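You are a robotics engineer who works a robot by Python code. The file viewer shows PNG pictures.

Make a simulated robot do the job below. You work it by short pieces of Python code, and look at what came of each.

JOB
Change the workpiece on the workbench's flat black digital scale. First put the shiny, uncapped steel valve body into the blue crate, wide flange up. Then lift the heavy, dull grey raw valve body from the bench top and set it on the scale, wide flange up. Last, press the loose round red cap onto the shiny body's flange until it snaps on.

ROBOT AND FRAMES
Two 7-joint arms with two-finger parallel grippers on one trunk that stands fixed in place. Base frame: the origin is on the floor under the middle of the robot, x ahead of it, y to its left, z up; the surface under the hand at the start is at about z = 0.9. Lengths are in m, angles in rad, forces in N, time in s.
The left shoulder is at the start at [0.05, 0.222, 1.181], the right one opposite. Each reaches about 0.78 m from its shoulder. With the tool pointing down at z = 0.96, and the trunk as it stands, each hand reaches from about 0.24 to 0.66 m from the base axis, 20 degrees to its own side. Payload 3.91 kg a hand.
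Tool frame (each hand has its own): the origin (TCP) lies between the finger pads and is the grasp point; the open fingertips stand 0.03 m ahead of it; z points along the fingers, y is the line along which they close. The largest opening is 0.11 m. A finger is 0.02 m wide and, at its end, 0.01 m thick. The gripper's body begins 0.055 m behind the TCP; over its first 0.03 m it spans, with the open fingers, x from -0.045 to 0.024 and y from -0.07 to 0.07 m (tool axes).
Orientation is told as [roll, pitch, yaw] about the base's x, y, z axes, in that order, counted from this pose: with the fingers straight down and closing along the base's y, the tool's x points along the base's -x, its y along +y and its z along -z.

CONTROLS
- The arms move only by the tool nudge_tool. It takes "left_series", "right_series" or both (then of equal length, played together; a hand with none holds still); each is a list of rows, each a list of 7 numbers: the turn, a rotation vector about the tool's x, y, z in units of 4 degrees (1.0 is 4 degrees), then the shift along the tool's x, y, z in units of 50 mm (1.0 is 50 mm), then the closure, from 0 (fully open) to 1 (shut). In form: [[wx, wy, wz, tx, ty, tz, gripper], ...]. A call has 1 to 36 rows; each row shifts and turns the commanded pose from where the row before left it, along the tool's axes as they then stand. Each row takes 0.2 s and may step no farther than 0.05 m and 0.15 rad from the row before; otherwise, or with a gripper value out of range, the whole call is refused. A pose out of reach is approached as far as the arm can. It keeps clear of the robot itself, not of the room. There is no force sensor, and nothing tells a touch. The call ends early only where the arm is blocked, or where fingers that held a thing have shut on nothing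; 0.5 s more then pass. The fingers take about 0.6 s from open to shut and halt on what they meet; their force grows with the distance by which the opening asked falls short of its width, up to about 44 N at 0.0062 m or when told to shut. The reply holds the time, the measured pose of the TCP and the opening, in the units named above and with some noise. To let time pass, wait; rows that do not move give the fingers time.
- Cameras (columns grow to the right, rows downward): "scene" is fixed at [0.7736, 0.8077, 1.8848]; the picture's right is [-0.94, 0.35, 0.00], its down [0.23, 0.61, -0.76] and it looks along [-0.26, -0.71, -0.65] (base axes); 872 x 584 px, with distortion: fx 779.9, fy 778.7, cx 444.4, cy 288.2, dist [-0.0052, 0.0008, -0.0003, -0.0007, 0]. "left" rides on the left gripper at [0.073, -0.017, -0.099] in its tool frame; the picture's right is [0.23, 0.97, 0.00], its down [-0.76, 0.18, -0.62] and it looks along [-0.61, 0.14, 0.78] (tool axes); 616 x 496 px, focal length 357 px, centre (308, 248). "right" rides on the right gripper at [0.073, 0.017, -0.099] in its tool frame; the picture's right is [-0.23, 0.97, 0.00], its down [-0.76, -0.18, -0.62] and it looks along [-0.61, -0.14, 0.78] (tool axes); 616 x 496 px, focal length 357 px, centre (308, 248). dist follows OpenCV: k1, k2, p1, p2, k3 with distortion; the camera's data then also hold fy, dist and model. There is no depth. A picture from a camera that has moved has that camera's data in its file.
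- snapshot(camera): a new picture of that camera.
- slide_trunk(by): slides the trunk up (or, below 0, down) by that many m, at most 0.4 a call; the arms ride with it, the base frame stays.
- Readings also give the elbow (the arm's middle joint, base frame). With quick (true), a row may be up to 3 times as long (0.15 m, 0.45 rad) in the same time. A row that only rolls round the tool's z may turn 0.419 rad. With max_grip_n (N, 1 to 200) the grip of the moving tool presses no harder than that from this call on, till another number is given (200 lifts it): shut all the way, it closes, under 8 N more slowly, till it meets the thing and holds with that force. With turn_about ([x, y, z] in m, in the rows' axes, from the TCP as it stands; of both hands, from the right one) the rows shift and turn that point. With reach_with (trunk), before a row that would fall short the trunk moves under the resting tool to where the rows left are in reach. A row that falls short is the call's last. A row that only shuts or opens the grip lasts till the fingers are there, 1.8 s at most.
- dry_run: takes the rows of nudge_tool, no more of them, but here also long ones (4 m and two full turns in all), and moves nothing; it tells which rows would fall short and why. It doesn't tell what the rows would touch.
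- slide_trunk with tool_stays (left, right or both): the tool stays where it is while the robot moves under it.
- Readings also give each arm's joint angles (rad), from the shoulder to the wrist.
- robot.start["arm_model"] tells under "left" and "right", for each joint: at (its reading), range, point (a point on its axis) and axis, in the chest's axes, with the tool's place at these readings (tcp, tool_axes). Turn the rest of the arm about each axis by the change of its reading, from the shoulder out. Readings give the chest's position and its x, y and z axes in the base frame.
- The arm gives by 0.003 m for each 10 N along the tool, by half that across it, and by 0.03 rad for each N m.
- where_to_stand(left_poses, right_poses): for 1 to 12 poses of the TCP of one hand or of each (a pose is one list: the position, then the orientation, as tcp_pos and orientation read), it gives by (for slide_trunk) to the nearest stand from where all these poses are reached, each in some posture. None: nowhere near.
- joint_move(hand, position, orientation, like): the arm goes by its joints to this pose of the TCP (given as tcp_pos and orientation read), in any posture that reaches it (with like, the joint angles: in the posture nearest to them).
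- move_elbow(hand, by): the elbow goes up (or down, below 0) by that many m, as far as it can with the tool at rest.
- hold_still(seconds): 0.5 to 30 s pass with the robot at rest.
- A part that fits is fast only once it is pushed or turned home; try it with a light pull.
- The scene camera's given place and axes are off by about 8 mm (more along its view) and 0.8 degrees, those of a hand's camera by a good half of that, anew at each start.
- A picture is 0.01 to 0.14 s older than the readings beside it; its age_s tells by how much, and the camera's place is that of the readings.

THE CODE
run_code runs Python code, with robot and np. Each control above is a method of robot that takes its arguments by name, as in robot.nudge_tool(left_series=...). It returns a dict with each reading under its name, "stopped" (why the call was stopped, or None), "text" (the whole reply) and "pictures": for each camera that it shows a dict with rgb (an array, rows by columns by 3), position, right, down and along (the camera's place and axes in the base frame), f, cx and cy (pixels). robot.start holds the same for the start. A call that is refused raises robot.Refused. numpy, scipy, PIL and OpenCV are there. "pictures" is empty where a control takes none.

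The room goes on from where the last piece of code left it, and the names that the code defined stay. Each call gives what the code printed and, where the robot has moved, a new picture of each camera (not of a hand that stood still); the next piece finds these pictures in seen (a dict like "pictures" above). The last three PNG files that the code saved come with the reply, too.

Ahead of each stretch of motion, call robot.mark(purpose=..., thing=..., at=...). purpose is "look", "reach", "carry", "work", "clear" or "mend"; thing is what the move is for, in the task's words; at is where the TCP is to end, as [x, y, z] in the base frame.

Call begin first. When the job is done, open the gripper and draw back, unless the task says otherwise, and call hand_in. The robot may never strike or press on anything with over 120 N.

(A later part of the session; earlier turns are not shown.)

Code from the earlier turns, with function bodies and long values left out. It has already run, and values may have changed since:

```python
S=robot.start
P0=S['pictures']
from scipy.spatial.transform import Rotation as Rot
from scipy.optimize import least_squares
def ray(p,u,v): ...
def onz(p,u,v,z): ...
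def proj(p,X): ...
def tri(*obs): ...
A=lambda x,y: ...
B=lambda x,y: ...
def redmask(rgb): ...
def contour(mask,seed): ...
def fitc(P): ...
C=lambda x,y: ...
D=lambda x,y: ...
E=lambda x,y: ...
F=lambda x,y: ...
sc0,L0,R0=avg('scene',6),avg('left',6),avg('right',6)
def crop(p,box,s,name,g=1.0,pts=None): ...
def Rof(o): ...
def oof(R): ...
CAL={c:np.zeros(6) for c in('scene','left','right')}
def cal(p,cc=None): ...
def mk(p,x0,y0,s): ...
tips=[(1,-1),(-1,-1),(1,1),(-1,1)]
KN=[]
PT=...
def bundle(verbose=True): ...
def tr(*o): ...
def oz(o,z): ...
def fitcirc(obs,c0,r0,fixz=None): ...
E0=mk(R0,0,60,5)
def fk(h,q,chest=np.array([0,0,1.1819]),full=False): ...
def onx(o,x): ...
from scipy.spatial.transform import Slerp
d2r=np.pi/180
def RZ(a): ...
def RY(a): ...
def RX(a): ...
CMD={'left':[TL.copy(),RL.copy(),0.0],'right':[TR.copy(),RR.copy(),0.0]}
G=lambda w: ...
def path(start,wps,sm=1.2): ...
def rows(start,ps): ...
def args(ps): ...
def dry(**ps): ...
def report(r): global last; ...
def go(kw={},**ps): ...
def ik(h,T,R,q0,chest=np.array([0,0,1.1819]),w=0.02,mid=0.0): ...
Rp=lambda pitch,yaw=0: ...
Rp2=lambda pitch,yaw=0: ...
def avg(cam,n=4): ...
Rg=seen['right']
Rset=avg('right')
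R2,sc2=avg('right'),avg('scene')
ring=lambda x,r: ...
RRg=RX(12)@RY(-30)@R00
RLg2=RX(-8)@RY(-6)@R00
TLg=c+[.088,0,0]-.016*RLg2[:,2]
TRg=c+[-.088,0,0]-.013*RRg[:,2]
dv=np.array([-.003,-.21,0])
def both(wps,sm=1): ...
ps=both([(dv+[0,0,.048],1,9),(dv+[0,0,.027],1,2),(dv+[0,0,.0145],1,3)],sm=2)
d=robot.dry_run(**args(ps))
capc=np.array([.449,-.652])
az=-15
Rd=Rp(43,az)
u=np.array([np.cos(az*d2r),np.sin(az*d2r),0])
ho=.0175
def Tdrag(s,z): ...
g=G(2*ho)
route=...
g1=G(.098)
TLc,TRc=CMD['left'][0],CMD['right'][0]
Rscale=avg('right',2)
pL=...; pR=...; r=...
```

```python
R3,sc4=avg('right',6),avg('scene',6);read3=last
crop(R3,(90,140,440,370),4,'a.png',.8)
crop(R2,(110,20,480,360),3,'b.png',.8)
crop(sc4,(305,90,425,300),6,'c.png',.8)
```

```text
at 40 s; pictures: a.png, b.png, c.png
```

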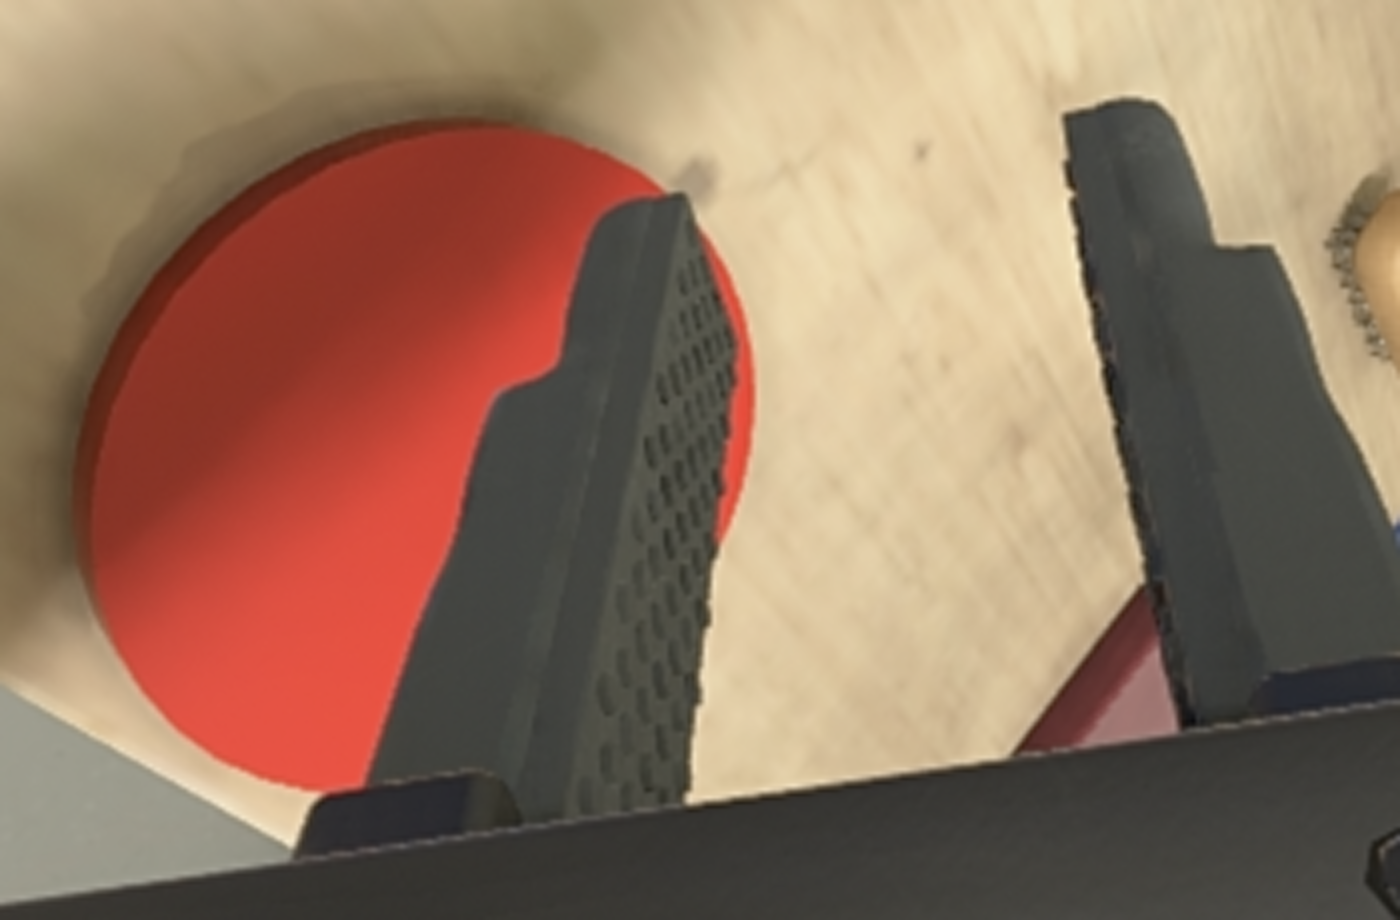

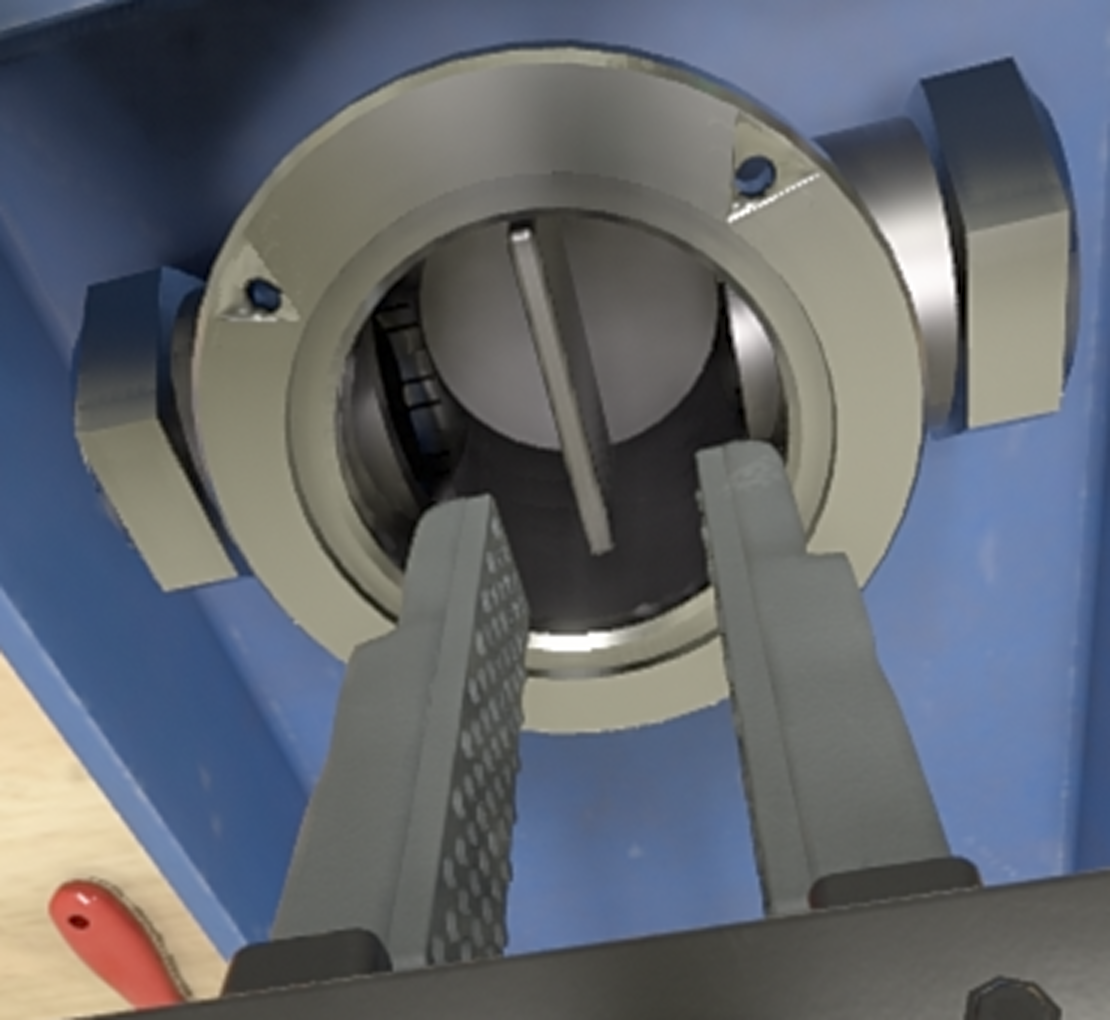

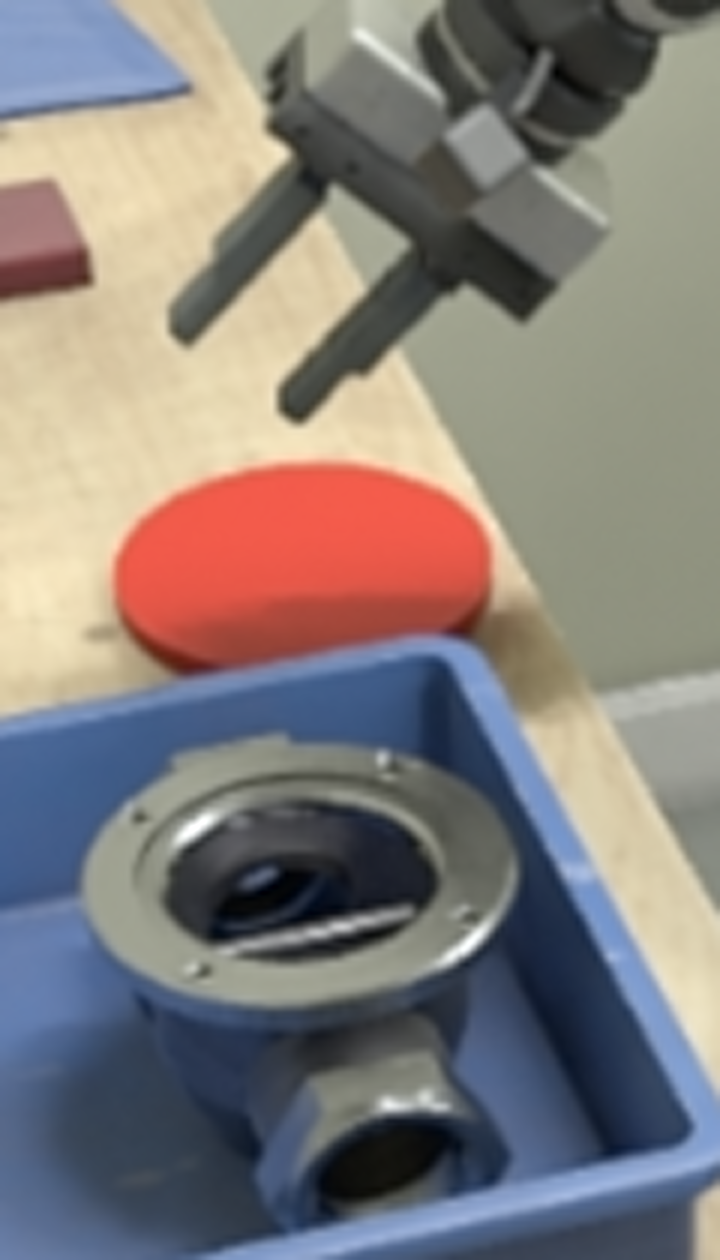

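```python
R3a=mk(R3,90,140,4);R2a=mk(R2,110,20,3);S4=mk(sc4,305,90,6)
Rg['cam']='right'
PT['knot'].append(R3a(697,181));PT['bh']+=[R2a(79,921),(R3,383,3.5)]
PT['knot3']=[R3a(921,151),C(494,201)]
PT['c_h1']=[R2a(755,177),S4(467,916),(Rset,499,134)];PT['c_h4']=[R2a(263,295),S4(390,765),(Rset,66,225)]
PT['c_web']=[R2a(521,233),S4(412,911)]
PT['c_hexA']=[R2a(1064,208),S4(440,1053)];PT['c_hexB']=[R2a(1058,410),S4(308,1080)]
PT['c_hexC']=[R2a(79,431),S4(287,737)];PT['c_hexD']=[R2a(165,590),S4(175,757)]
PT['h1'].append((Rg,498,134));PT['h4'].append((Rg,67,225))
T3=np.array(read3['right_tcp_pos']);RR3=Rof(read3['right_orientation'])
def toolpose(p,h='right'):
    # tool pose that belongs to a hand picture
    P=P0[h];T=np.array(S[h+'_tcp_pos']);R=Rof(S[h+'_orientation'])
    Mc=R.T@np.array([P['right'],P['down'],P['along']]).T;tc=R.T@(P['position']-T)
    R2_=np.array([p['right'],p['down'],p['along']]).T@Mc.T
    return p['position']-R2_@tc,R2_
KN+=[(R3a(686,192),*toolpose(R3),1,-1,.018),(R3a(1062,115),*toolpose(R3),1,1,.018),(R2a(490,494),*toolpose(R2),1,-1,.0129),(R2a(696,452),*toolpose(R2),1,1,.0129),(S4(186,349),*toolpose(R3),1,1,.018)]
def bundle(verbose=True):
    names=list(PT);X0=np.concatenate([tri(*[(cal(p),u,v) for p,u,v in PT[n]])[0] for n in names]);cams=list(CAL)
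    key=lambda p:(p['cam'],)+tuple(np.round(p['position'],3))
    views=sorted({key(o[0]) for n in names for o in PT[n] if o[0]['cam']!='scene'});nv=len(views)
    def res(x,det=False):
        cc={c:x[6*i:6*i+6] for i,c in enumerate(cams)};w,zt=x[18:20];V=x[20:20+6*nv].reshape(-1,6);X=x[20+6*nv:].reshape(-1,3);r=[];cache={}
        def cp(p,noise=True):
            k=(id(p),noise)
            if k not in cache: cache[k]=cal(p,{p['cam']:cc[p['cam']]+(V[views.index(key(p))] if noise and p['cam']!='scene' else 0)})
            return cache[k]
        for c in cams:
            s=(.007,.01) if c=='scene' else (.004,.006)
            r+=list(cc[c][:3]/s[0])+list(cc[c][3:]/s[1])
        r+=[w/.001,zt/.001]+list((V/([.0008]*3+[.002]*3)).ravel())
        r+=[(X[names.index(n)][0]-.5196)/.0008 for n in('webR','webL')]
        for (p,u,v),T,R,sx,sy,ho in KN:
            e=proj(cp(p,False),T+R@[sx*(.01+w),sy*ho,.03+zt])[0]-[u,v];r+=list(e/.9)
            if det: print('tip',p['cam'],e.round(1),end='; ')
        for n,Xn in zip(names,X):
            es=[proj(cp(p),Xn)[0]-[u,v] for p,u,v in PT[n]]
            for e in es: r+=list(e/.7)
            if det: print(n,Xn.round(4),np.abs(es).max().round(1))
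        if det: print(dict(zip(map(str,range(nv)),(V*1000).round(1).tolist())))
        return np.array(r)
    s=least_squares(res,np.r_[np.concatenate([CAL[c] for c in cams]),0,0,np.zeros(6*nv),X0],loss='soft_l1',x_scale=.005,max_nfev=12)
    for i,c in enumerate(cams): CAL[c]=s.x[6*i:6*i+6]
    if verbose: res(s.x,True)
    print({c:v.round(4) for c,v in CAL.items()},s.x[18:20])
bundle()
capobs=[E0(*q) for q in [(35,310),(80,207),(200,154),(330,183),(470,270),(570,395),(596,510),(545,617),(430,655),(290,622),(150,530),(65,420)]]+[R3a(*q) for q in [(92,520),(120,370),(215,232),(350,152),(490,125),(620,162),(740,300),(753,420),(725,528),(330,790),(200,752),(115,650)]]+[S4(*q) for q in [(115,575),(180,492),(315,462),(440,492),(492,555)]]
print('cap',fitcirc(capobs,(.443,-.65,.91),.07))
flobs=[R2a(*q) for q in [(198,380),(235,235),(350,110),(540,52),(720,100),(860,220),(922,400),(880,565),(700,707),(570,733),(330,650),(235,530)]]+[S4(*q) for q in [(83,885),(150,790),(300,743),(450,778),(518,860),(450,965),(300,1008),(150,977)]]
print('flange',fitcirc(flobs,(.53,-.35,1),.067))
print('edge',[oz(R3a(*q),.895) for q in [(0,685),(290,848)]])
```

```text
tip left [0.2 0.3]; tip left [ 0.1 -0.9]; tip left [-0.1 -0.4]; tip left [-0.2  1.1]; tip right [-0.2 -0.3]; tip right [0.1 0.6]; tip right [ 0.1 -0.4]; tip right [-0.7  0. ]; tip scene [-0.  -0.7]; tip scene [ 0.8 -0.2]; tip scene [-0.7 -1.2]; tip scene [ 0.6 -0.2]; tip right [ 0.9 -0.4]; tip right [-2.2 -0.1]; tip right [1.5 0.3]; tip right [-2.   0.8]; tip scene [1.2 0.7]; h1 [ 0.4801 -0.0609  1.0119] 0.9
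h2 [0.4801 0.0224 1.012 ] 0.2
h3 [0.5634 0.0228 1.0117] 0.5
h4 [ 0.563  -0.0609  1.0129] 1.0
disp [0.4036 0.0118 0.9137] 0.6
knot [ 0.5306 -0.645   0.8992] 0.2
bh [ 0.718  -0.5962  0.9101] 0.2
f1 [ 0.5913 -0.3343  0.9003] 0.2
f2 [ 0.533  -0.3856  0.8995] 0.1
f3 [ 0.7147 -0.3303  0.9008] 0.1
f4 [ 0.7397 -0.3783  0.9   ] 0.1
webR [ 0.5212 -0.0534  0.9865] 0.4
webL [0.5213 0.0161 0.9861] 0.6
hexN_Lout [4.250e-01 4.000e-04 9.928e-01] 0.2
hexN_Lin [4.420e-01 5.000e-04 9.919e-01] 1.1
hexN_Rin [ 0.4424 -0.0378  0.9918] 1.4
hexN_Rout [ 0.4248 -0.0383  0.9921] 0.6
hexF_Lout [6.175e-01 3.000e-04 9.923e-01] 0.7
hexF_Rout [ 0.6178 -0.0379  0.9919] 0.7
gran [0.7215 0.1494 0.9543] 0.8
gran2 [ 0.7213 -0.1882  0.9545] 0.3
rwebL [0.5118 0.2259 0.9697] 0.3
granb [0.7228 0.1499 0.8969] 0.3
knot2 [0.6819 0.1988 0.8966] 0.1
knot3 [ 0.5848 -0.6871  0.8983] 0.1
c_h1 [ 0.4858 -0.3104  0.997 ] 1.0
c_h4 [ 0.485  -0.3931  0.9986] 0.2
c_web [ 0.4924 -0.3518  0.9711] 0.8
c_hexA [ 0.5051 -0.259   0.9868] 1.7
c_hexB [ 0.5432 -0.2585  0.9868] 3.5
c_hexC [ 0.5069 -0.4472  0.9793] 0.6
c_hexD [ 0.5449 -0.4473  0.981 ] 0.7
{'0': [0.1, -0.1, -0.4, -0.1, -0.2, 0.7], '1': [-0.0, 0.3, 0.0, -0.3, 0.1, -0.6], '2': [0.3, 0.0, -0.0, -0.2, 0.4, -0.9], '3': [0.0, 0.2, -0.0, -0.2, 0.1, 0.1], '4': [-0.2, -0.4, 0.3, 0.5, -0.3, 1.0], '5': [0.7, -0.2, -0.1, 0.1, 0.2, -0.0], '6': [0.3, -0.2, -0.3, 0.1, 0.5, 0.2], '7': [1.6, -0.3, -1.2, 0.1, 0.3, -0.1]}
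{'scene': array([-0.0023, -0.0014, -0.0029, -0.0048,  0.0018, -0.0039]), 'left': array([ 0.0023,  0.0005, -0.0038, -0.0082,  0.0005,  0.0008]), 'right': array([-0.0044, -0.0032,  0.0045, -0.0106,  0.008 , -0.0011])} [-0.00063637  0.00023881]
cap (array([ 0.4508, -0.6489,  0.9086,  0.0708]), np.float64(0.00066))
flange (array([ 0.5276, -0.3519,  0.9956,  0.0674]), np.float64(0.0013))
edge [array([ 0.3698, -0.6151,  0.895 ]), array([ 0.3696, -0.6899,  0.895 ])]
at 40 s; pictures: none, as the robot has not moved
```

```python
def intool(o,axis,val):
    T,R=toolpose(o[0]);a,d=ray(cal(o[0]),o[1],o[2]);a=R.T@(a-T);d=R.T@d
    return (a+d*(val-a[axis])/d[axis]).round(4)
print([intool(R3a(*q),0,.0095) for q in [(686,192),(625,205),(590,235),(558,368),(497,395),(368,783),(1165,110),(1215,245),(1275,250)]])
print('cap bottom',[(z,np.mean([np.linalg.norm(oz(R3a(*q),z)[:2]-[.4508,-.6489]) for q in [(75,500),(100,370),(190,225),(330,140),(450,117)]]).round(4)) for z in(.894,.896,.898,.9)])
capc=np.array([.4505,-.649])
zc=.9005
p=path(CMD['right'],[(Tdrag(.094,.935),Rd,g,6),(Tdrag(.094,zc),Rd,g,3)],1)
p2=path(p[-1],[(Tdrag(.040,zc),Rd,g,5)],1)
dry(right=p+p2)
```

```text
[array([ 0.0095, -0.0183,  0.0298]), array([ 0.0095, -0.0245,  0.0297]), array([ 0.0095, -0.0274,  0.0252]), array([ 0.0095, -0.0269,  0.0035]), array([ 0.0095, -0.0319,  0.0013]), array([ 0.0095, -0.032 , -0.0383]), array([0.0095, 0.0279, 0.0264]), array([0.0095, 0.0281, 0.003 ]), array([0.0095, 0.0322, 0.0007])]
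cap bottom [(0.894, np.float64(0.0692)), (0.896, np.float64(0.0699)), (0.898, np.float64(0.0705)), (0.9, np.float64(0.0711))]
right_series 18 max step 0.0277 0.0
every row is in reach
at 40 s; pictures: scene
```

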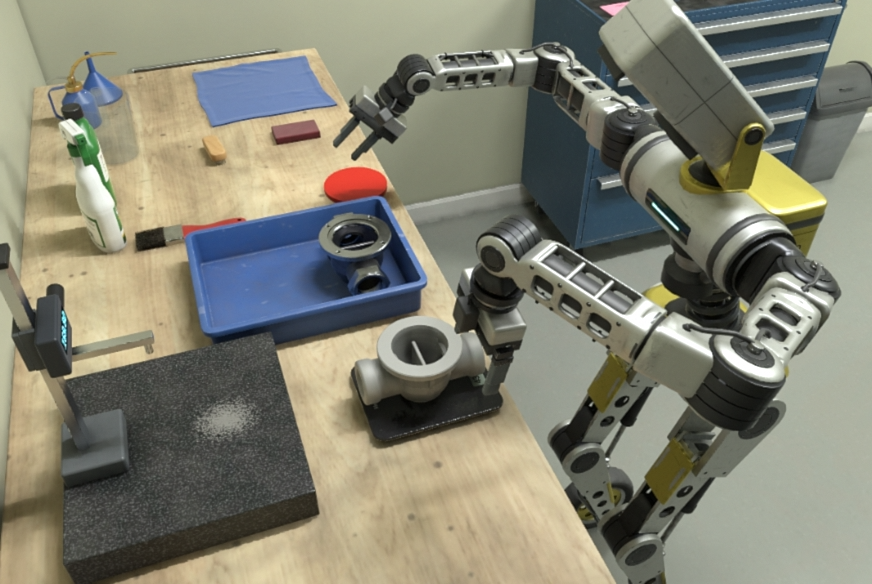

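```python
zc=.8997
robot.mark(purpose='reach',thing='round red cap',at=Tdrag(.094,zc).tolist())
r=go(right=path(CMD['right'],[(Tdrag(.094,.935),Rd,g,5),(Tdrag(.094,zc),Rd,g,3)],1))
crop(avg('right',1),(0,0,616,400),2,'a.png')
if r['stopped'] is None and np.linalg.norm(np.array(r['right_tcp_pos'])-CMD['right'][0])<.004:
    robot.mark(purpose='work',thing='round red cap',at=Tdrag(.04,zc).tolist())
    r=go(right=path(CMD['right'],[(Tdrag(.040,zc),Rd,g,5)],1))
```

```text
t 42.4 stopped None chest [-0.001, 0.0007, 1.1812]
left [0.4685 0.121  1.13  ] [-0.143, -0.105, 0.016] w 0.0979 err mm [-1.5  1.   0. ] deg [-0.1 -0.1  0.1] q [1.911, 0.628, -1.587, 1.644, -1.3, 1.557, -2.1] elbow [0.2875, 0.3816, 1.2651]
right [ 0.5392 -0.6738  0.943 ] [0.752, 0.001, -1.832] w 0.0361 err mm [-1.8 -0.6  2.6] deg [ 0.  -0.1  0. ] q [1.225, 1.18, -1.422, 0.7, 1.888, -0.641, 1.183] elbow [0.1738, -0.489, 1.1381]
t 44.1 stopped None chest [-0.0009, 0.0008, 1.1812]
left [0.4686 0.121  1.1299] [-0.143, -0.105, 0.016] w 0.0979 err mm [-1.4  1.  -0.1] deg [-0.1 -0.1  0.1] q [1.911, 0.628, -1.587, 1.644, -1.3, 1.557, -2.1] elbow [0.2875, 0.3816, 1.2651]
right [ 0.4865 -0.6607  0.9405] [0.753, 0.001, -1.832] w 0.0355 err mm [-2.3 -1.4  0.1] deg [ 0.  -0.2  0. ] q [1.171, 1.428, -1.468, 1.093, 1.777, -0.538, 1.405] elbow [0.1091, -0.5128, 1.1583]
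at 44 s; pictures: scene, right, a.png
```

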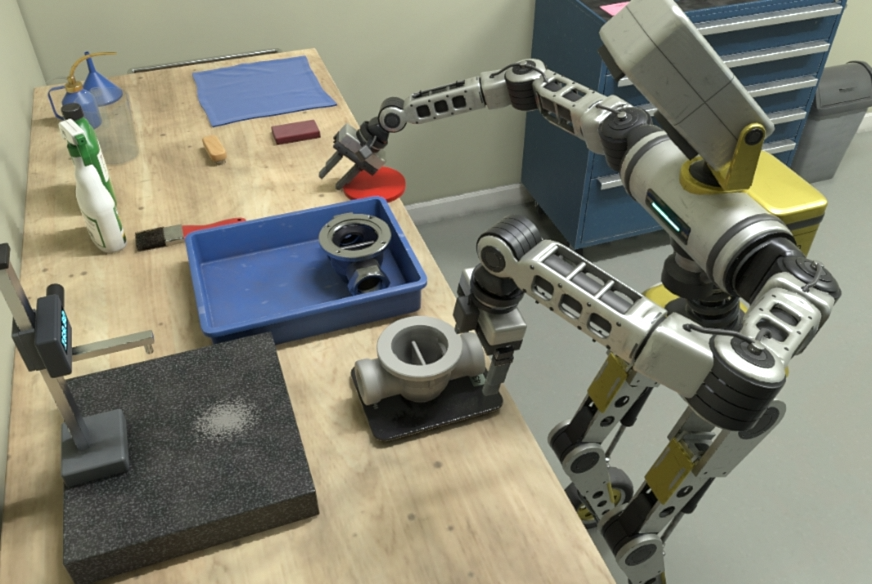

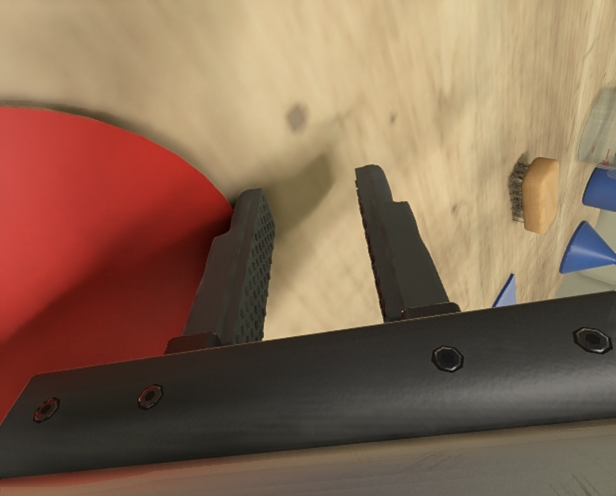

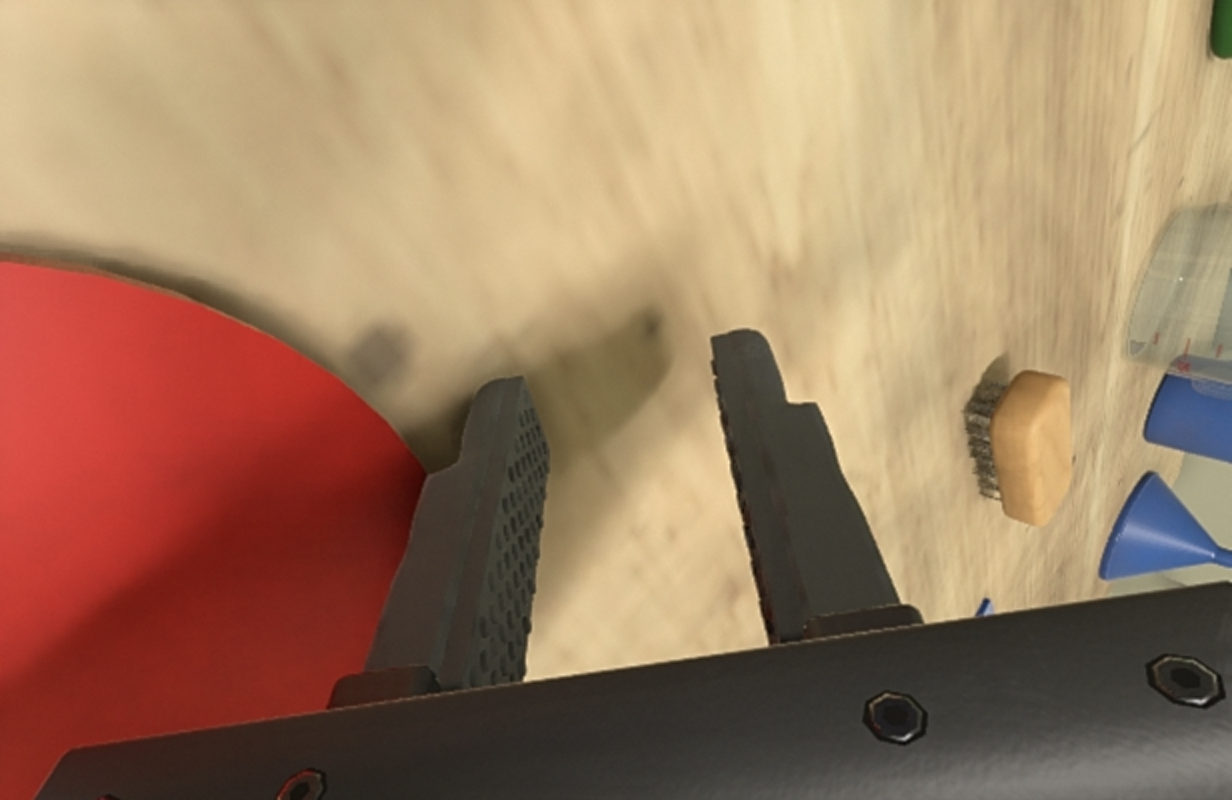

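```python
R4,sc5=avg('right',3),avg('scene',4)
m=redmask(R4['rgb']);pts=[(R4,u,np.argmax(m[:,u])-.5) for u in range(30,225,10)]
P=np.array([oz(o,.909) for o in pts]);s=least_squares(lambda x:np.linalg.norm(P[:,:2]-x,axis=1)-.0708,[.41,-.64]);print(s.x,s.fun.std())
cc=s.x
Tpp=np.array([cc[0]-.0708-.02-.03,cc[1],.9035])
p=path(CMD['right'],[(Tdrag(.043,.937),Rd,g,2),(Tpp+[.004,0,.062],Rp(88),g,8),(Tpp,Rp(90),g,3)],1)
dry(right=p)
rest=[[Tpp+[.03,0,0],Rp(90),g],[Tpp+[.03,.02,.14],Rp(90),g],[np.array([.435,-.35,1.04]),Rp(85),g],[np.array([.435,-.35,1.015]),Rp(84),g],[np.array([.41,-.35,1.015]),Rp(84),g]]
for pit,a in ((45,0),(60,0),(45,30),(45,60),(30,70),(45,-30)):
    R=Rp(pit,a);T=np.array([.527,-.352,1.0])-.03*R[:,2]
    print(pit,a,robot.dry_run(**args(dict(right=p+rest+[[T+[0,0,.04],R,g],[T,R,g]])))['text'][:160])
```

```text
[ 0.41084104 -0.64020703] 0.00014090988927902982
right_series 15 max step 0.0249 0.103
every row is in reach
45 0 every row is in reach
60 0 every row is in reach
45 30 every row is in reach
45 60 every row is in reach
30 70 every row is in reach
45 -30 every row is in reach
at 44 s; pictures: scene
```

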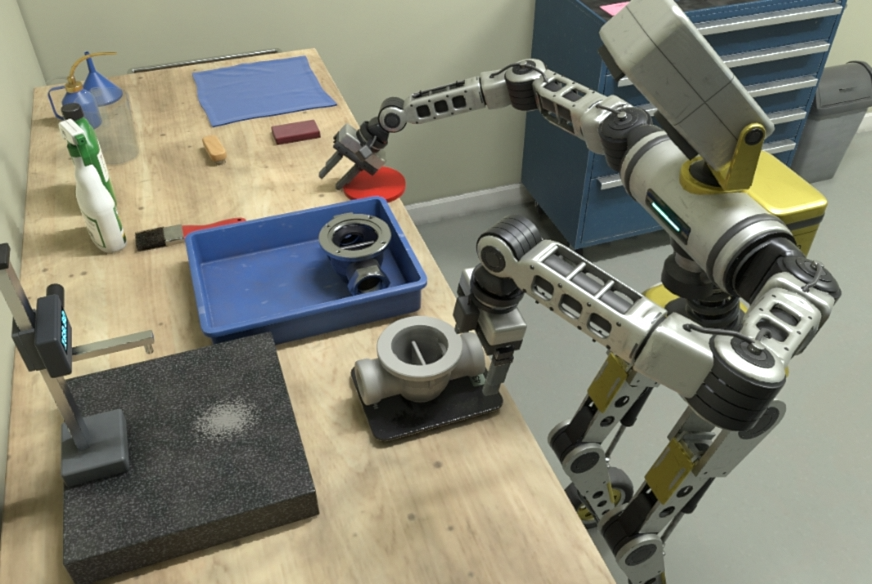

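```python
robot.mark(purpose='reach',thing='round red cap',at=(Tpp+[.03,0,0]).tolist())
r=go(right=p)
R5,sc6=avg('right',5),avg('scene',4)
crop(R5,(180,60,480,360),3,'a.png',.8)
```

```text
t 47.5 stopped None chest [0.0008, 0.0, 1.183]
left [0.4687 0.1207 1.1299] [-0.143, -0.105, 0.016] w 0.0979 err mm [-1.3  0.7 -0.1] deg [-0.1 -0.1  0.1] q [1.909, 0.628, -1.585, 1.644, -1.3, 1.557, -2.1] elbow [0.2875, 0.3816, 1.2651]
right [ 0.289  -0.6406  0.9021] [1.569, 0.003, -1.572] w 0.0361 err mm [-1.  -0.4 -1.4] deg [ 0.2  0.1 -0.1] q [2.59, 2.505, -2.299, 1.206, 2.578, -0.93, -0.271] elbow [-0.0577, -0.4104, 0.9806]
at 48 s; pictures: scene, right, a.png
```

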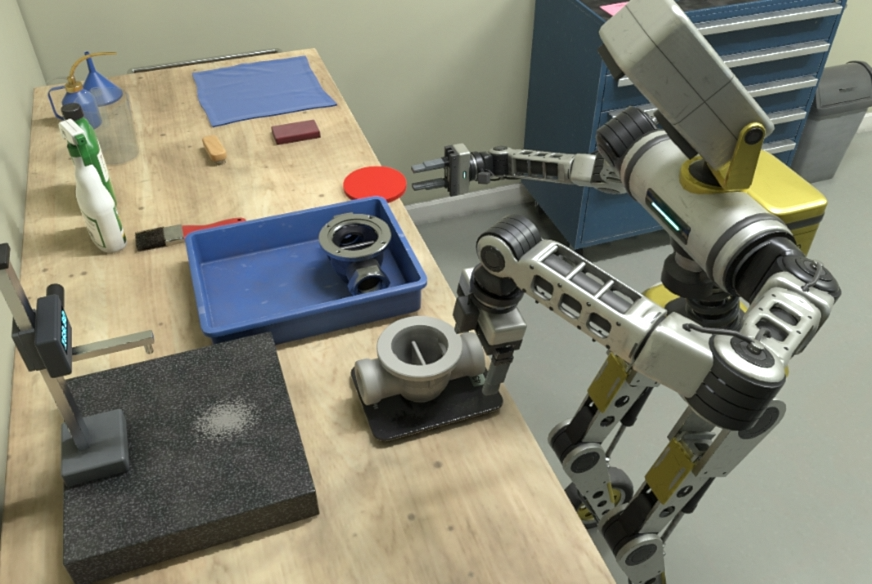

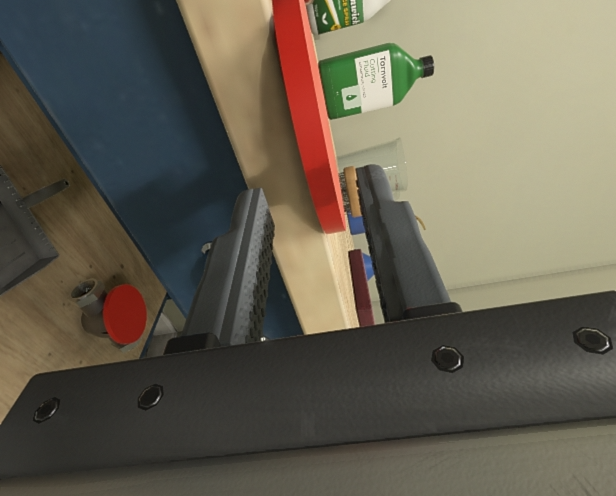

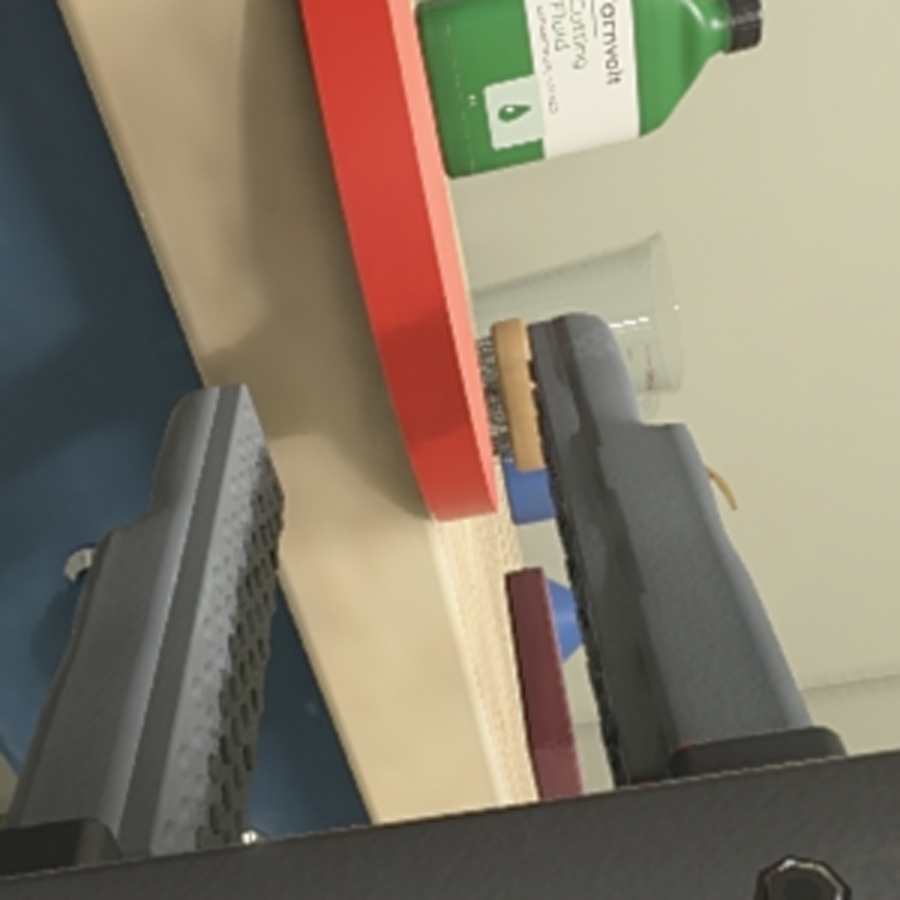

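```python
R5a=mk(R5,180,60,3)
def oncyl(o,c,R):
    a,d=ray(cal(o[0]),o[1],o[2]);e=a[:2]-c;A_=d[:2]@d[:2];B_=2*e@d[:2];C_=e@e-R*R
    return (a+d*(-B_-np.sqrt(B_*B_-4*A_*C_))/(2*A_)).round(4)
def edgepts(p,ctr,angs,rmax=60):
    f=p['f32'];v=(f[...,0]-f[...,1]).astype(np.float32);out=[]
    from scipy.ndimage import map_coordinates
    for a in angs:
        t=np.arange(0,rmax,.1);x=ctr[0]+t*np.cos(a);y=ctr[1]-t*np.sin(a);s=map_coordinates(v,[y,x],order=1)
        i=np.argmax(s<90);th=(s[max(i-30,0)]+s[min(i+30,len(s)-1)])/2;i=np.argmax(s<th);out.append((p,x[i],y[i]))
    return out
for p_,ctr in ((sc4,(355,183)),(sc6,(374,182))):
    P=np.array([oz(o,.909) for o in edgepts(p_,ctr,np.linspace(.05,3.1,25))])
    s=least_squares(lambda x:np.linalg.norm(P[:,:2]-x,axis=1)-.0708,[.41,-.64]);print(s.x,s.fun.std(),fitc(P))
a,d=ray(cal(R5),*R5a(468,517)[1:]);n=np.array([-d[1],d[0]])/np.linalg.norm(d[:2]);print('silhouette dist',n@(cc-a[:2]),n)
print('bottom',[oncyl(R5a(*q),cc,.0708) for q in [(300,5),(335,185),(378,365),(415,480)]])
print('top',[oncyl(R5a(*q),cc,.0708) for q in [(386,5),(420,185),(457,350),(485,470)]])
print(toolpose(R5)[0])
crop(R5,(55,265,165,360),8,'a.png',.7)
T5,RR5=toolpose(R5)
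crop(sc6,(335,140,480,210),8,'b.png',.8,proj(cal(sc6),[T5+RR5@[sx*.0095,sy*.018,.03] for sx,sy in tips]))
```

```text
[ 0.45029565 -0.64823692] 0.00025474094052770844 (array([ 0.4503, -0.6481]), np.float64(0.0709), np.float64(0.0003))
[ 0.40831766 -0.63745949] 0.0002987420881954337 (array([ 0.4083, -0.6374]), np.float64(0.0709), np.float64(0.0003))
silhouette dist 0.0700926237858577 [0.60028864 0.79978344]
bottom [array([ 0.3551, -0.5965,  0.8976]), array([ 0.3439, -0.6172,  0.8974]), array([ 0.3401, -0.6436,  0.8973]), array([ 0.3465, -0.6698,  0.8976])]
top [array([ 0.3534, -0.5988,  0.9089]), array([ 0.3431, -0.6195,  0.9089]), array([ 0.3401, -0.6438,  0.9094]), array([ 0.347 , -0.6708,  0.9096])]
[ 0.28968018 -0.64074055  0.90057331]
at 48 s; pictures: a.png, b.png
```

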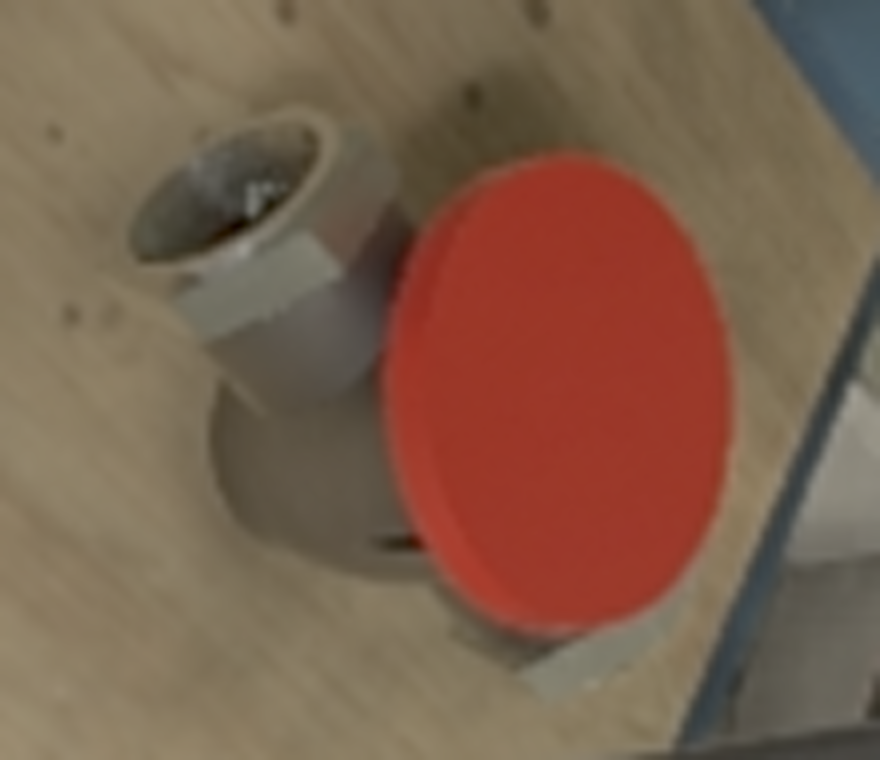

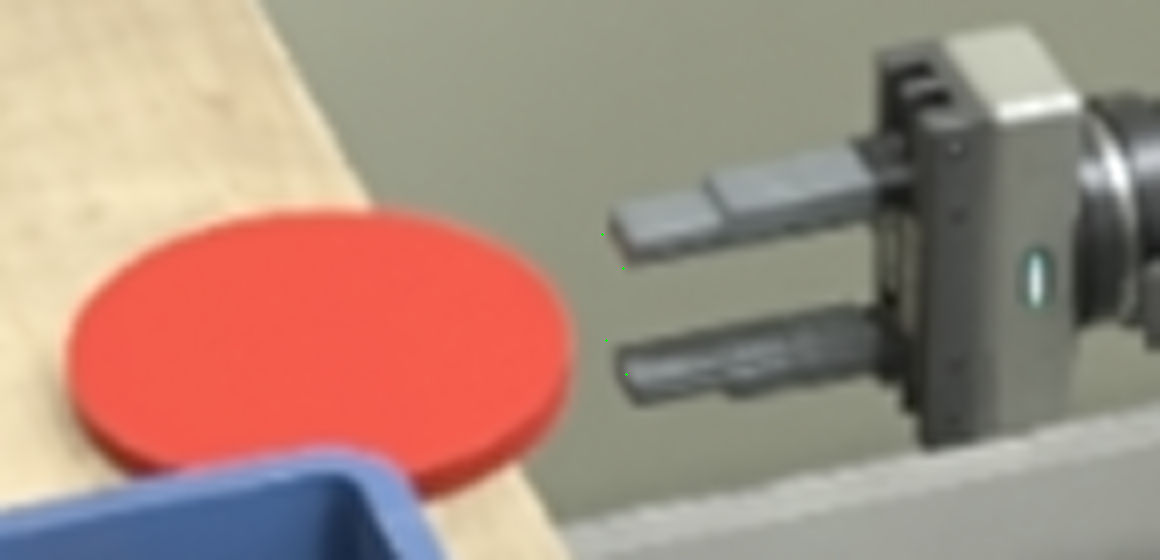

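```python
Tp=np.array([.317,-.638,.9040])
robot.mark(purpose='reach',thing='round red cap',at=Tp.tolist())
r=go(right=path(CMD['right'],[(Tp,Rp(90),G(.028),3)],1))
R6=avg('right',3);print(toolpose(R6)[0])
```

```text
t 48.7 stopped None chest [0.0009, 0.0001, 1.1829]
left [0.4687 0.1207 1.1299] [-0.143, -0.105, 0.016] w 0.0979 err mm [-1.3  0.7 -0.1] deg [-0.1 -0.1  0.1] q [1.909, 0.628, -1.585, 1.644, -1.3, 1.557, -2.1] elbow [0.2875, 0.3816, 1.2651]
right [ 0.316  -0.6375  0.904 ] [1.569, 0.001, -1.572] w 0.0302 err mm [-1.   0.5  0. ] deg [ 0.1  0.1 -0.1] q [2.653, 2.482, -2.349, 1.203, 2.553, -0.878, -0.258] elbow [-0.0438, -0.4161, 0.9733]
[ 0.31767507 -0.63781496  0.90338147]
at 49 s; pictures: scene, right
```

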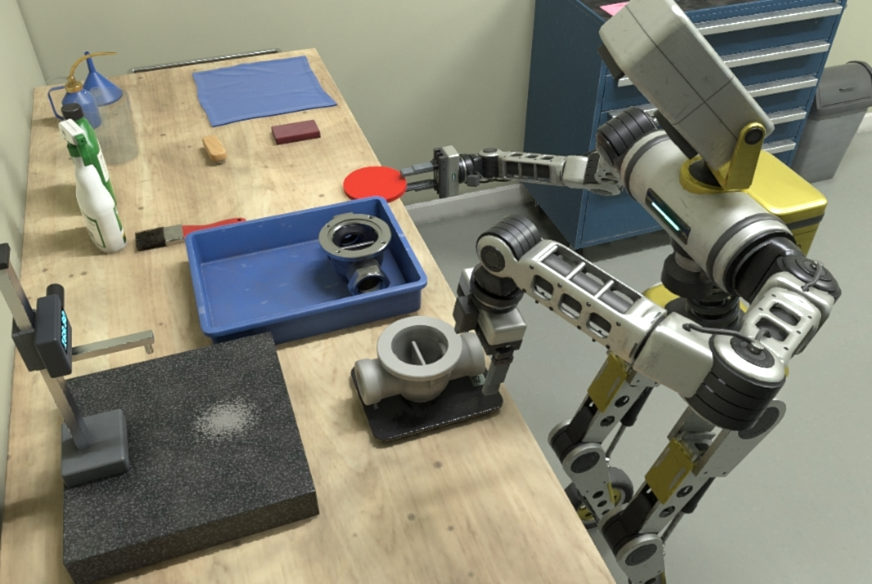

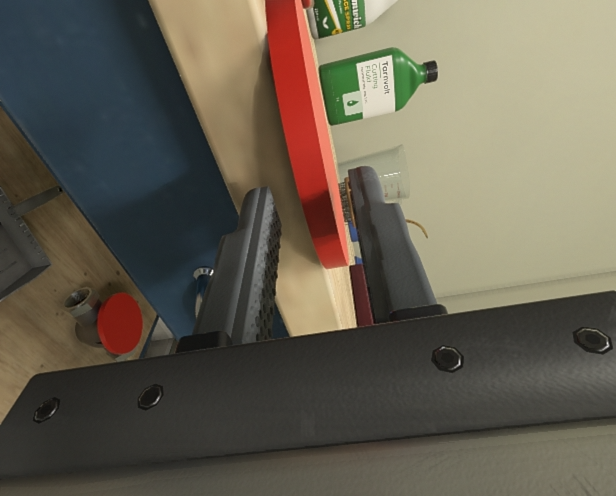

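```python
r=go(dict(max_grip_n=25),right=[[Tp,Rp(90),1.0]])
if .006<r['right_grip_width']<.016:
    robot.mark(purpose='carry',thing='round red cap',at=[.437,-.352,1.018])
    r=go(right=path(CMD['right'],[(Tp+[0,0,.03],Rp(90),1.0,2)],1))
R7,sc7=avg('right',4),avg('scene',4);print(toolpose(R7)[0])
crop(R7,(220,0,440,300),3,'a.png',.8)
```

```text
t 50.1 stopped None chest [0.0007, 0.0003, 1.183]
left [0.4685 0.1209 1.13  ] [-0.143, -0.105, 0.016] w 0.0979 err mm [-1.5  0.9  0. ] deg [-0.1 -0.1  0.1] q [1.909, 0.628, -1.587, 1.644, -1.3, 1.557, -2.1] elbow [0.2875, 0.3816, 1.2651]
right [ 0.3163 -0.6386  0.9055] [1.574, -0.001, -1.572] w 0.011 err mm [-0.7 -0.6  1.5] deg [-0.1 -0.2 -0.1] q [2.656, 2.484, -2.347, 1.201, 2.555, -0.883, -0.262] elbow [-0.0404, -0.4174, 0.9735]
t 51.3 stopped None chest [0.0008, 0.0001, 1.1829]
left [0.4686 0.1207 1.13  ] [-0.143, -0.105, 0.016] w 0.0979 err mm [-1.4  0.7  0. ] deg [-0.1 -0.1  0.1] q [1.909, 0.628, -1.585, 1.644, -1.3, 1.557, -2.1] elbow [0.2875, 0.3816, 1.2651]
right [ 0.3154 -0.6393  0.934 ] [1.568, 0.0, -1.572] w 0.0108 err mm [-1.6 -1.3  0. ] deg [ 0.   0.2 -0.1] q [2.587, 2.463, -2.302, 1.304, 2.548, -0.826, -0.178] elbow [-0.056, -0.4195, 0.9866]
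[ 0.31829299 -0.63788097  0.93367967]
at 51 s; pictures: scene, right, a.png
```

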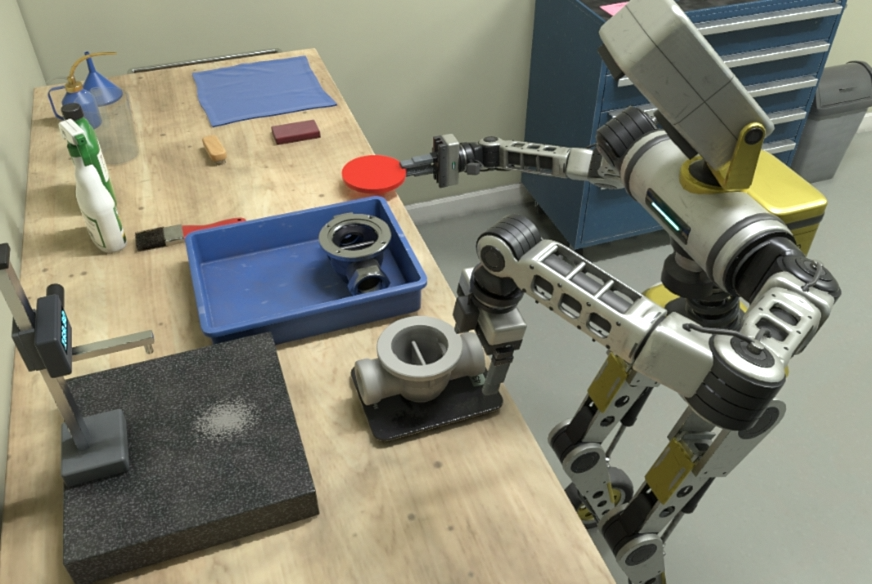

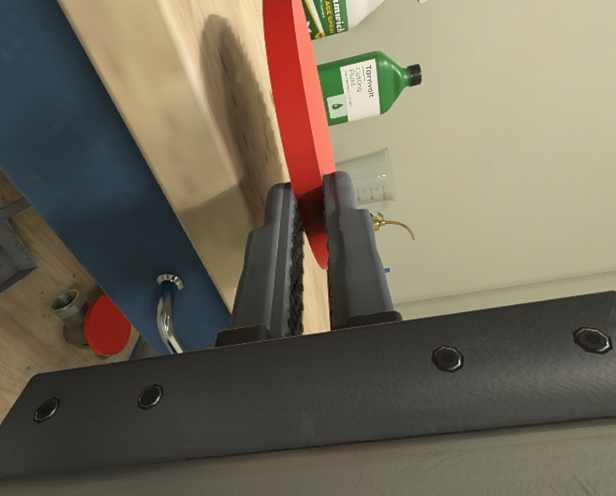

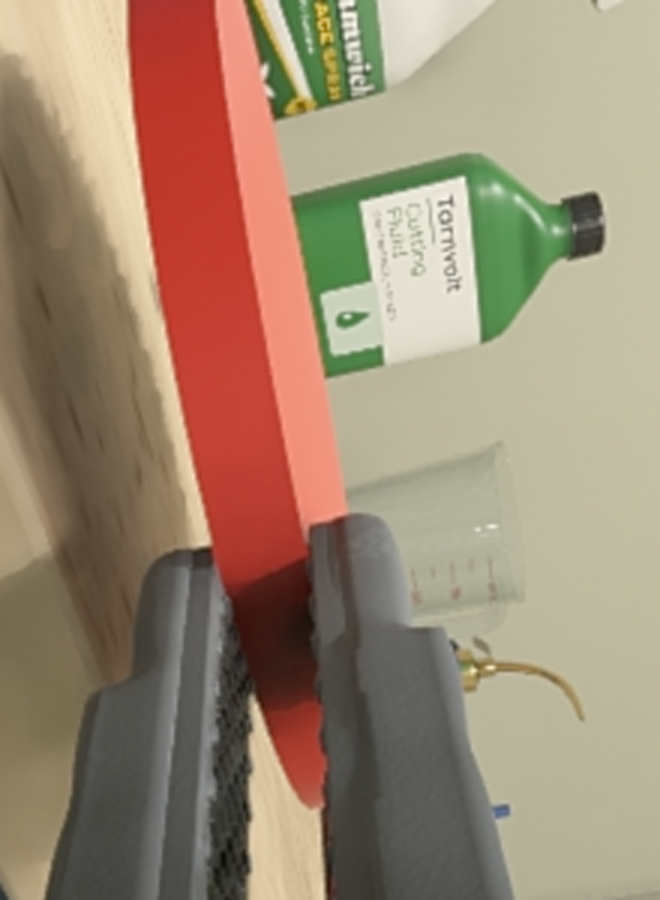

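```python
R7a=mk(R7,220,0,3)
T7,RR7=toolpose(R7)
def rays_tool(o):
    T,R=toolpose(o[0]);a,d=ray(cal(o[0]),o[1],o[2]);return R.T@(a-T),R.T@d
def cyl_tool(o,c,R,far=False):
    a,d=rays_tool(o);e=a[[0,2]]-c;dd=d[[0,2]];A_=dd@dd;B_=2*e@dd;C_=e@e-R*R
    return (a+d*(-B_+(1 if far else -1)*np.sqrt(B_*B_-4*A_*C_))/(2*A_)).round(4)
ct=np.array([0,.092])
print('bot',[cyl_tool(R7a(*q),ct,.0708) for q in [(129,10),(143,200),(177,400),(208,530)]])
print('top',[cyl_tool(R7a(*q),ct,.0708) for q in [(215,10),(237,200),(275,400),(300,510)]])
print('far',[cyl_tool(R7a(*q),ct,.0708,True) for q in [(246,10),(291,200),(329,400),(346,510)]])
a,d=rays_tool(R7a(317,808));n=np.array([-d[2],d[0]])/np.hypot(d[0],d[2]);print('sil',n@(ct-a[[0,2]]),n)
FL=np.array([.5272,-.3518,.9975]);tilt=7.5;Rpl=Rp(90-tilt)
Tpl=FL+[.002,0,.0052]-Rpl@[0,-.006,.092];print(Tpl)
pc=path(CMD['right'],[(np.array([.335,-.61,1.04]),Rp(89),1,4),(Tpl+[0,0,.028],Rpl,1,9)],2)
dry(right=pc+[[Tpl,Rpl,1],[Tpl+[-.025,0,0],Rpl,1]])
for pit,a in ((45,0),(30,0),(45,30),(20,30),(45,-30)):
    R=Rp(pit,a);T=np.array([.527,-.352,1.0])-.03*R[:,2]
    print(pit,a,robot.dry_run(**args(dict(right=pc+[[Tpl,Rpl,1],[Tpl+[-.025,0,0],Rpl,1],[T+[0,0,.04],R,g],[T,R,g]])))['text'][:160])
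```

```text
bot [array([ 0.0647, -0.0035,  0.0632]), array([ 0.0485, -0.0047,  0.0404]), array([ 0.0297, -0.0053,  0.0277]), array([ 0.0153, -0.0052,  0.0229])]
top [array([0.0626, 0.0068, 0.059 ]), array([0.0464, 0.0058, 0.0386]), array([0.0276, 0.0059, 0.0268]), array([0.0153, 0.0061, 0.0229])]
far [array([0.0559, 0.0082, 0.1355]), array([0.0188, 0.009 , 0.1603]), array([-0.0256,  0.0088,  0.158 ]), array([-0.0479,  0.0081,  0.1442])]
sil -0.07032076502401059 [-0.74027498 -0.67230421]
[ 0.43877023 -0.3518      1.02065708]
right_series 19 max step 0.0309 0.013
every row is in reach
45 0 right hand would fall short: row 20, 21 (row 20: joint 2, 5 at its end (1 is at the shoulder); short by 0.027 m and 0.192 rad; another posture of the arm reache
30 0 right hand would fall short: row 20, 21 (row 20: joint 2, 5 at its end (1 is at the shoulder); short by 0.046 m and 0.401 rad; another posture of the arm reache
45 30 every row is in reach
20 30 every row is in reach
45 -30 right hand would fall short: row 20, 21 (row 20: joint 5 at its end (1 is at the shoulder); short by 0.085 m and 0.681 rad; another posture of the arm reaches t
at 51 s; pictures: scene
```

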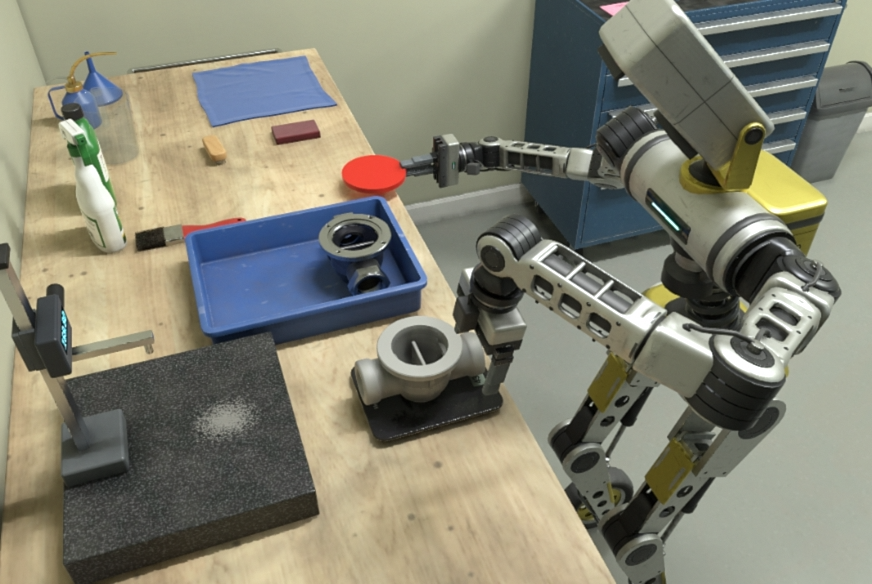

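```python
robot.mark(purpose='carry',thing='round red cap',at=Tpl.tolist())
pc=path(CMD['right'],[(np.array([.335,-.61,1.04]),Rp(89),1,4),(Tpl+[0,0,.022],Rpl,1,9)],2)
r=go(right=pc)
R8,sc8=avg('right',5),avg('scene',5);print(toolpose(R8)[0])
crop(R8,(80,0,400,320),3,'a.png',.8)
crop(sc8,(305,180,445,300),7,'b.png',.8)
```

```text
t 55.0 stopped None chest [0.0008, 0.0001, 1.1829]
left [0.4687 0.1207 1.1299] [-0.143, -0.105, 0.016] w 0.0979 err mm [-1.3  0.7 -0.1] deg [-0.1 -0.1  0.1] q [1.909, 0.628, -1.585, 1.644, -1.3, 1.557, -2.1] elbow [0.2875, 0.3816, 1.2651]
right [ 0.4377 -0.3527  1.0426] [1.439, 0.003, -1.571] w 0.0108 err mm [-1.1 -0.9 -0.1] deg [ 0.2  0.1 -0. ] q [1.66, 1.674, -2.15, 2.347, 2.602, 0.745, 0.356] elbow [0.0371, -0.5188, 1.1677]
[ 0.43833773 -0.35176338  1.04088772]
at 55 s; pictures: scene, right, a.png, b.png
```

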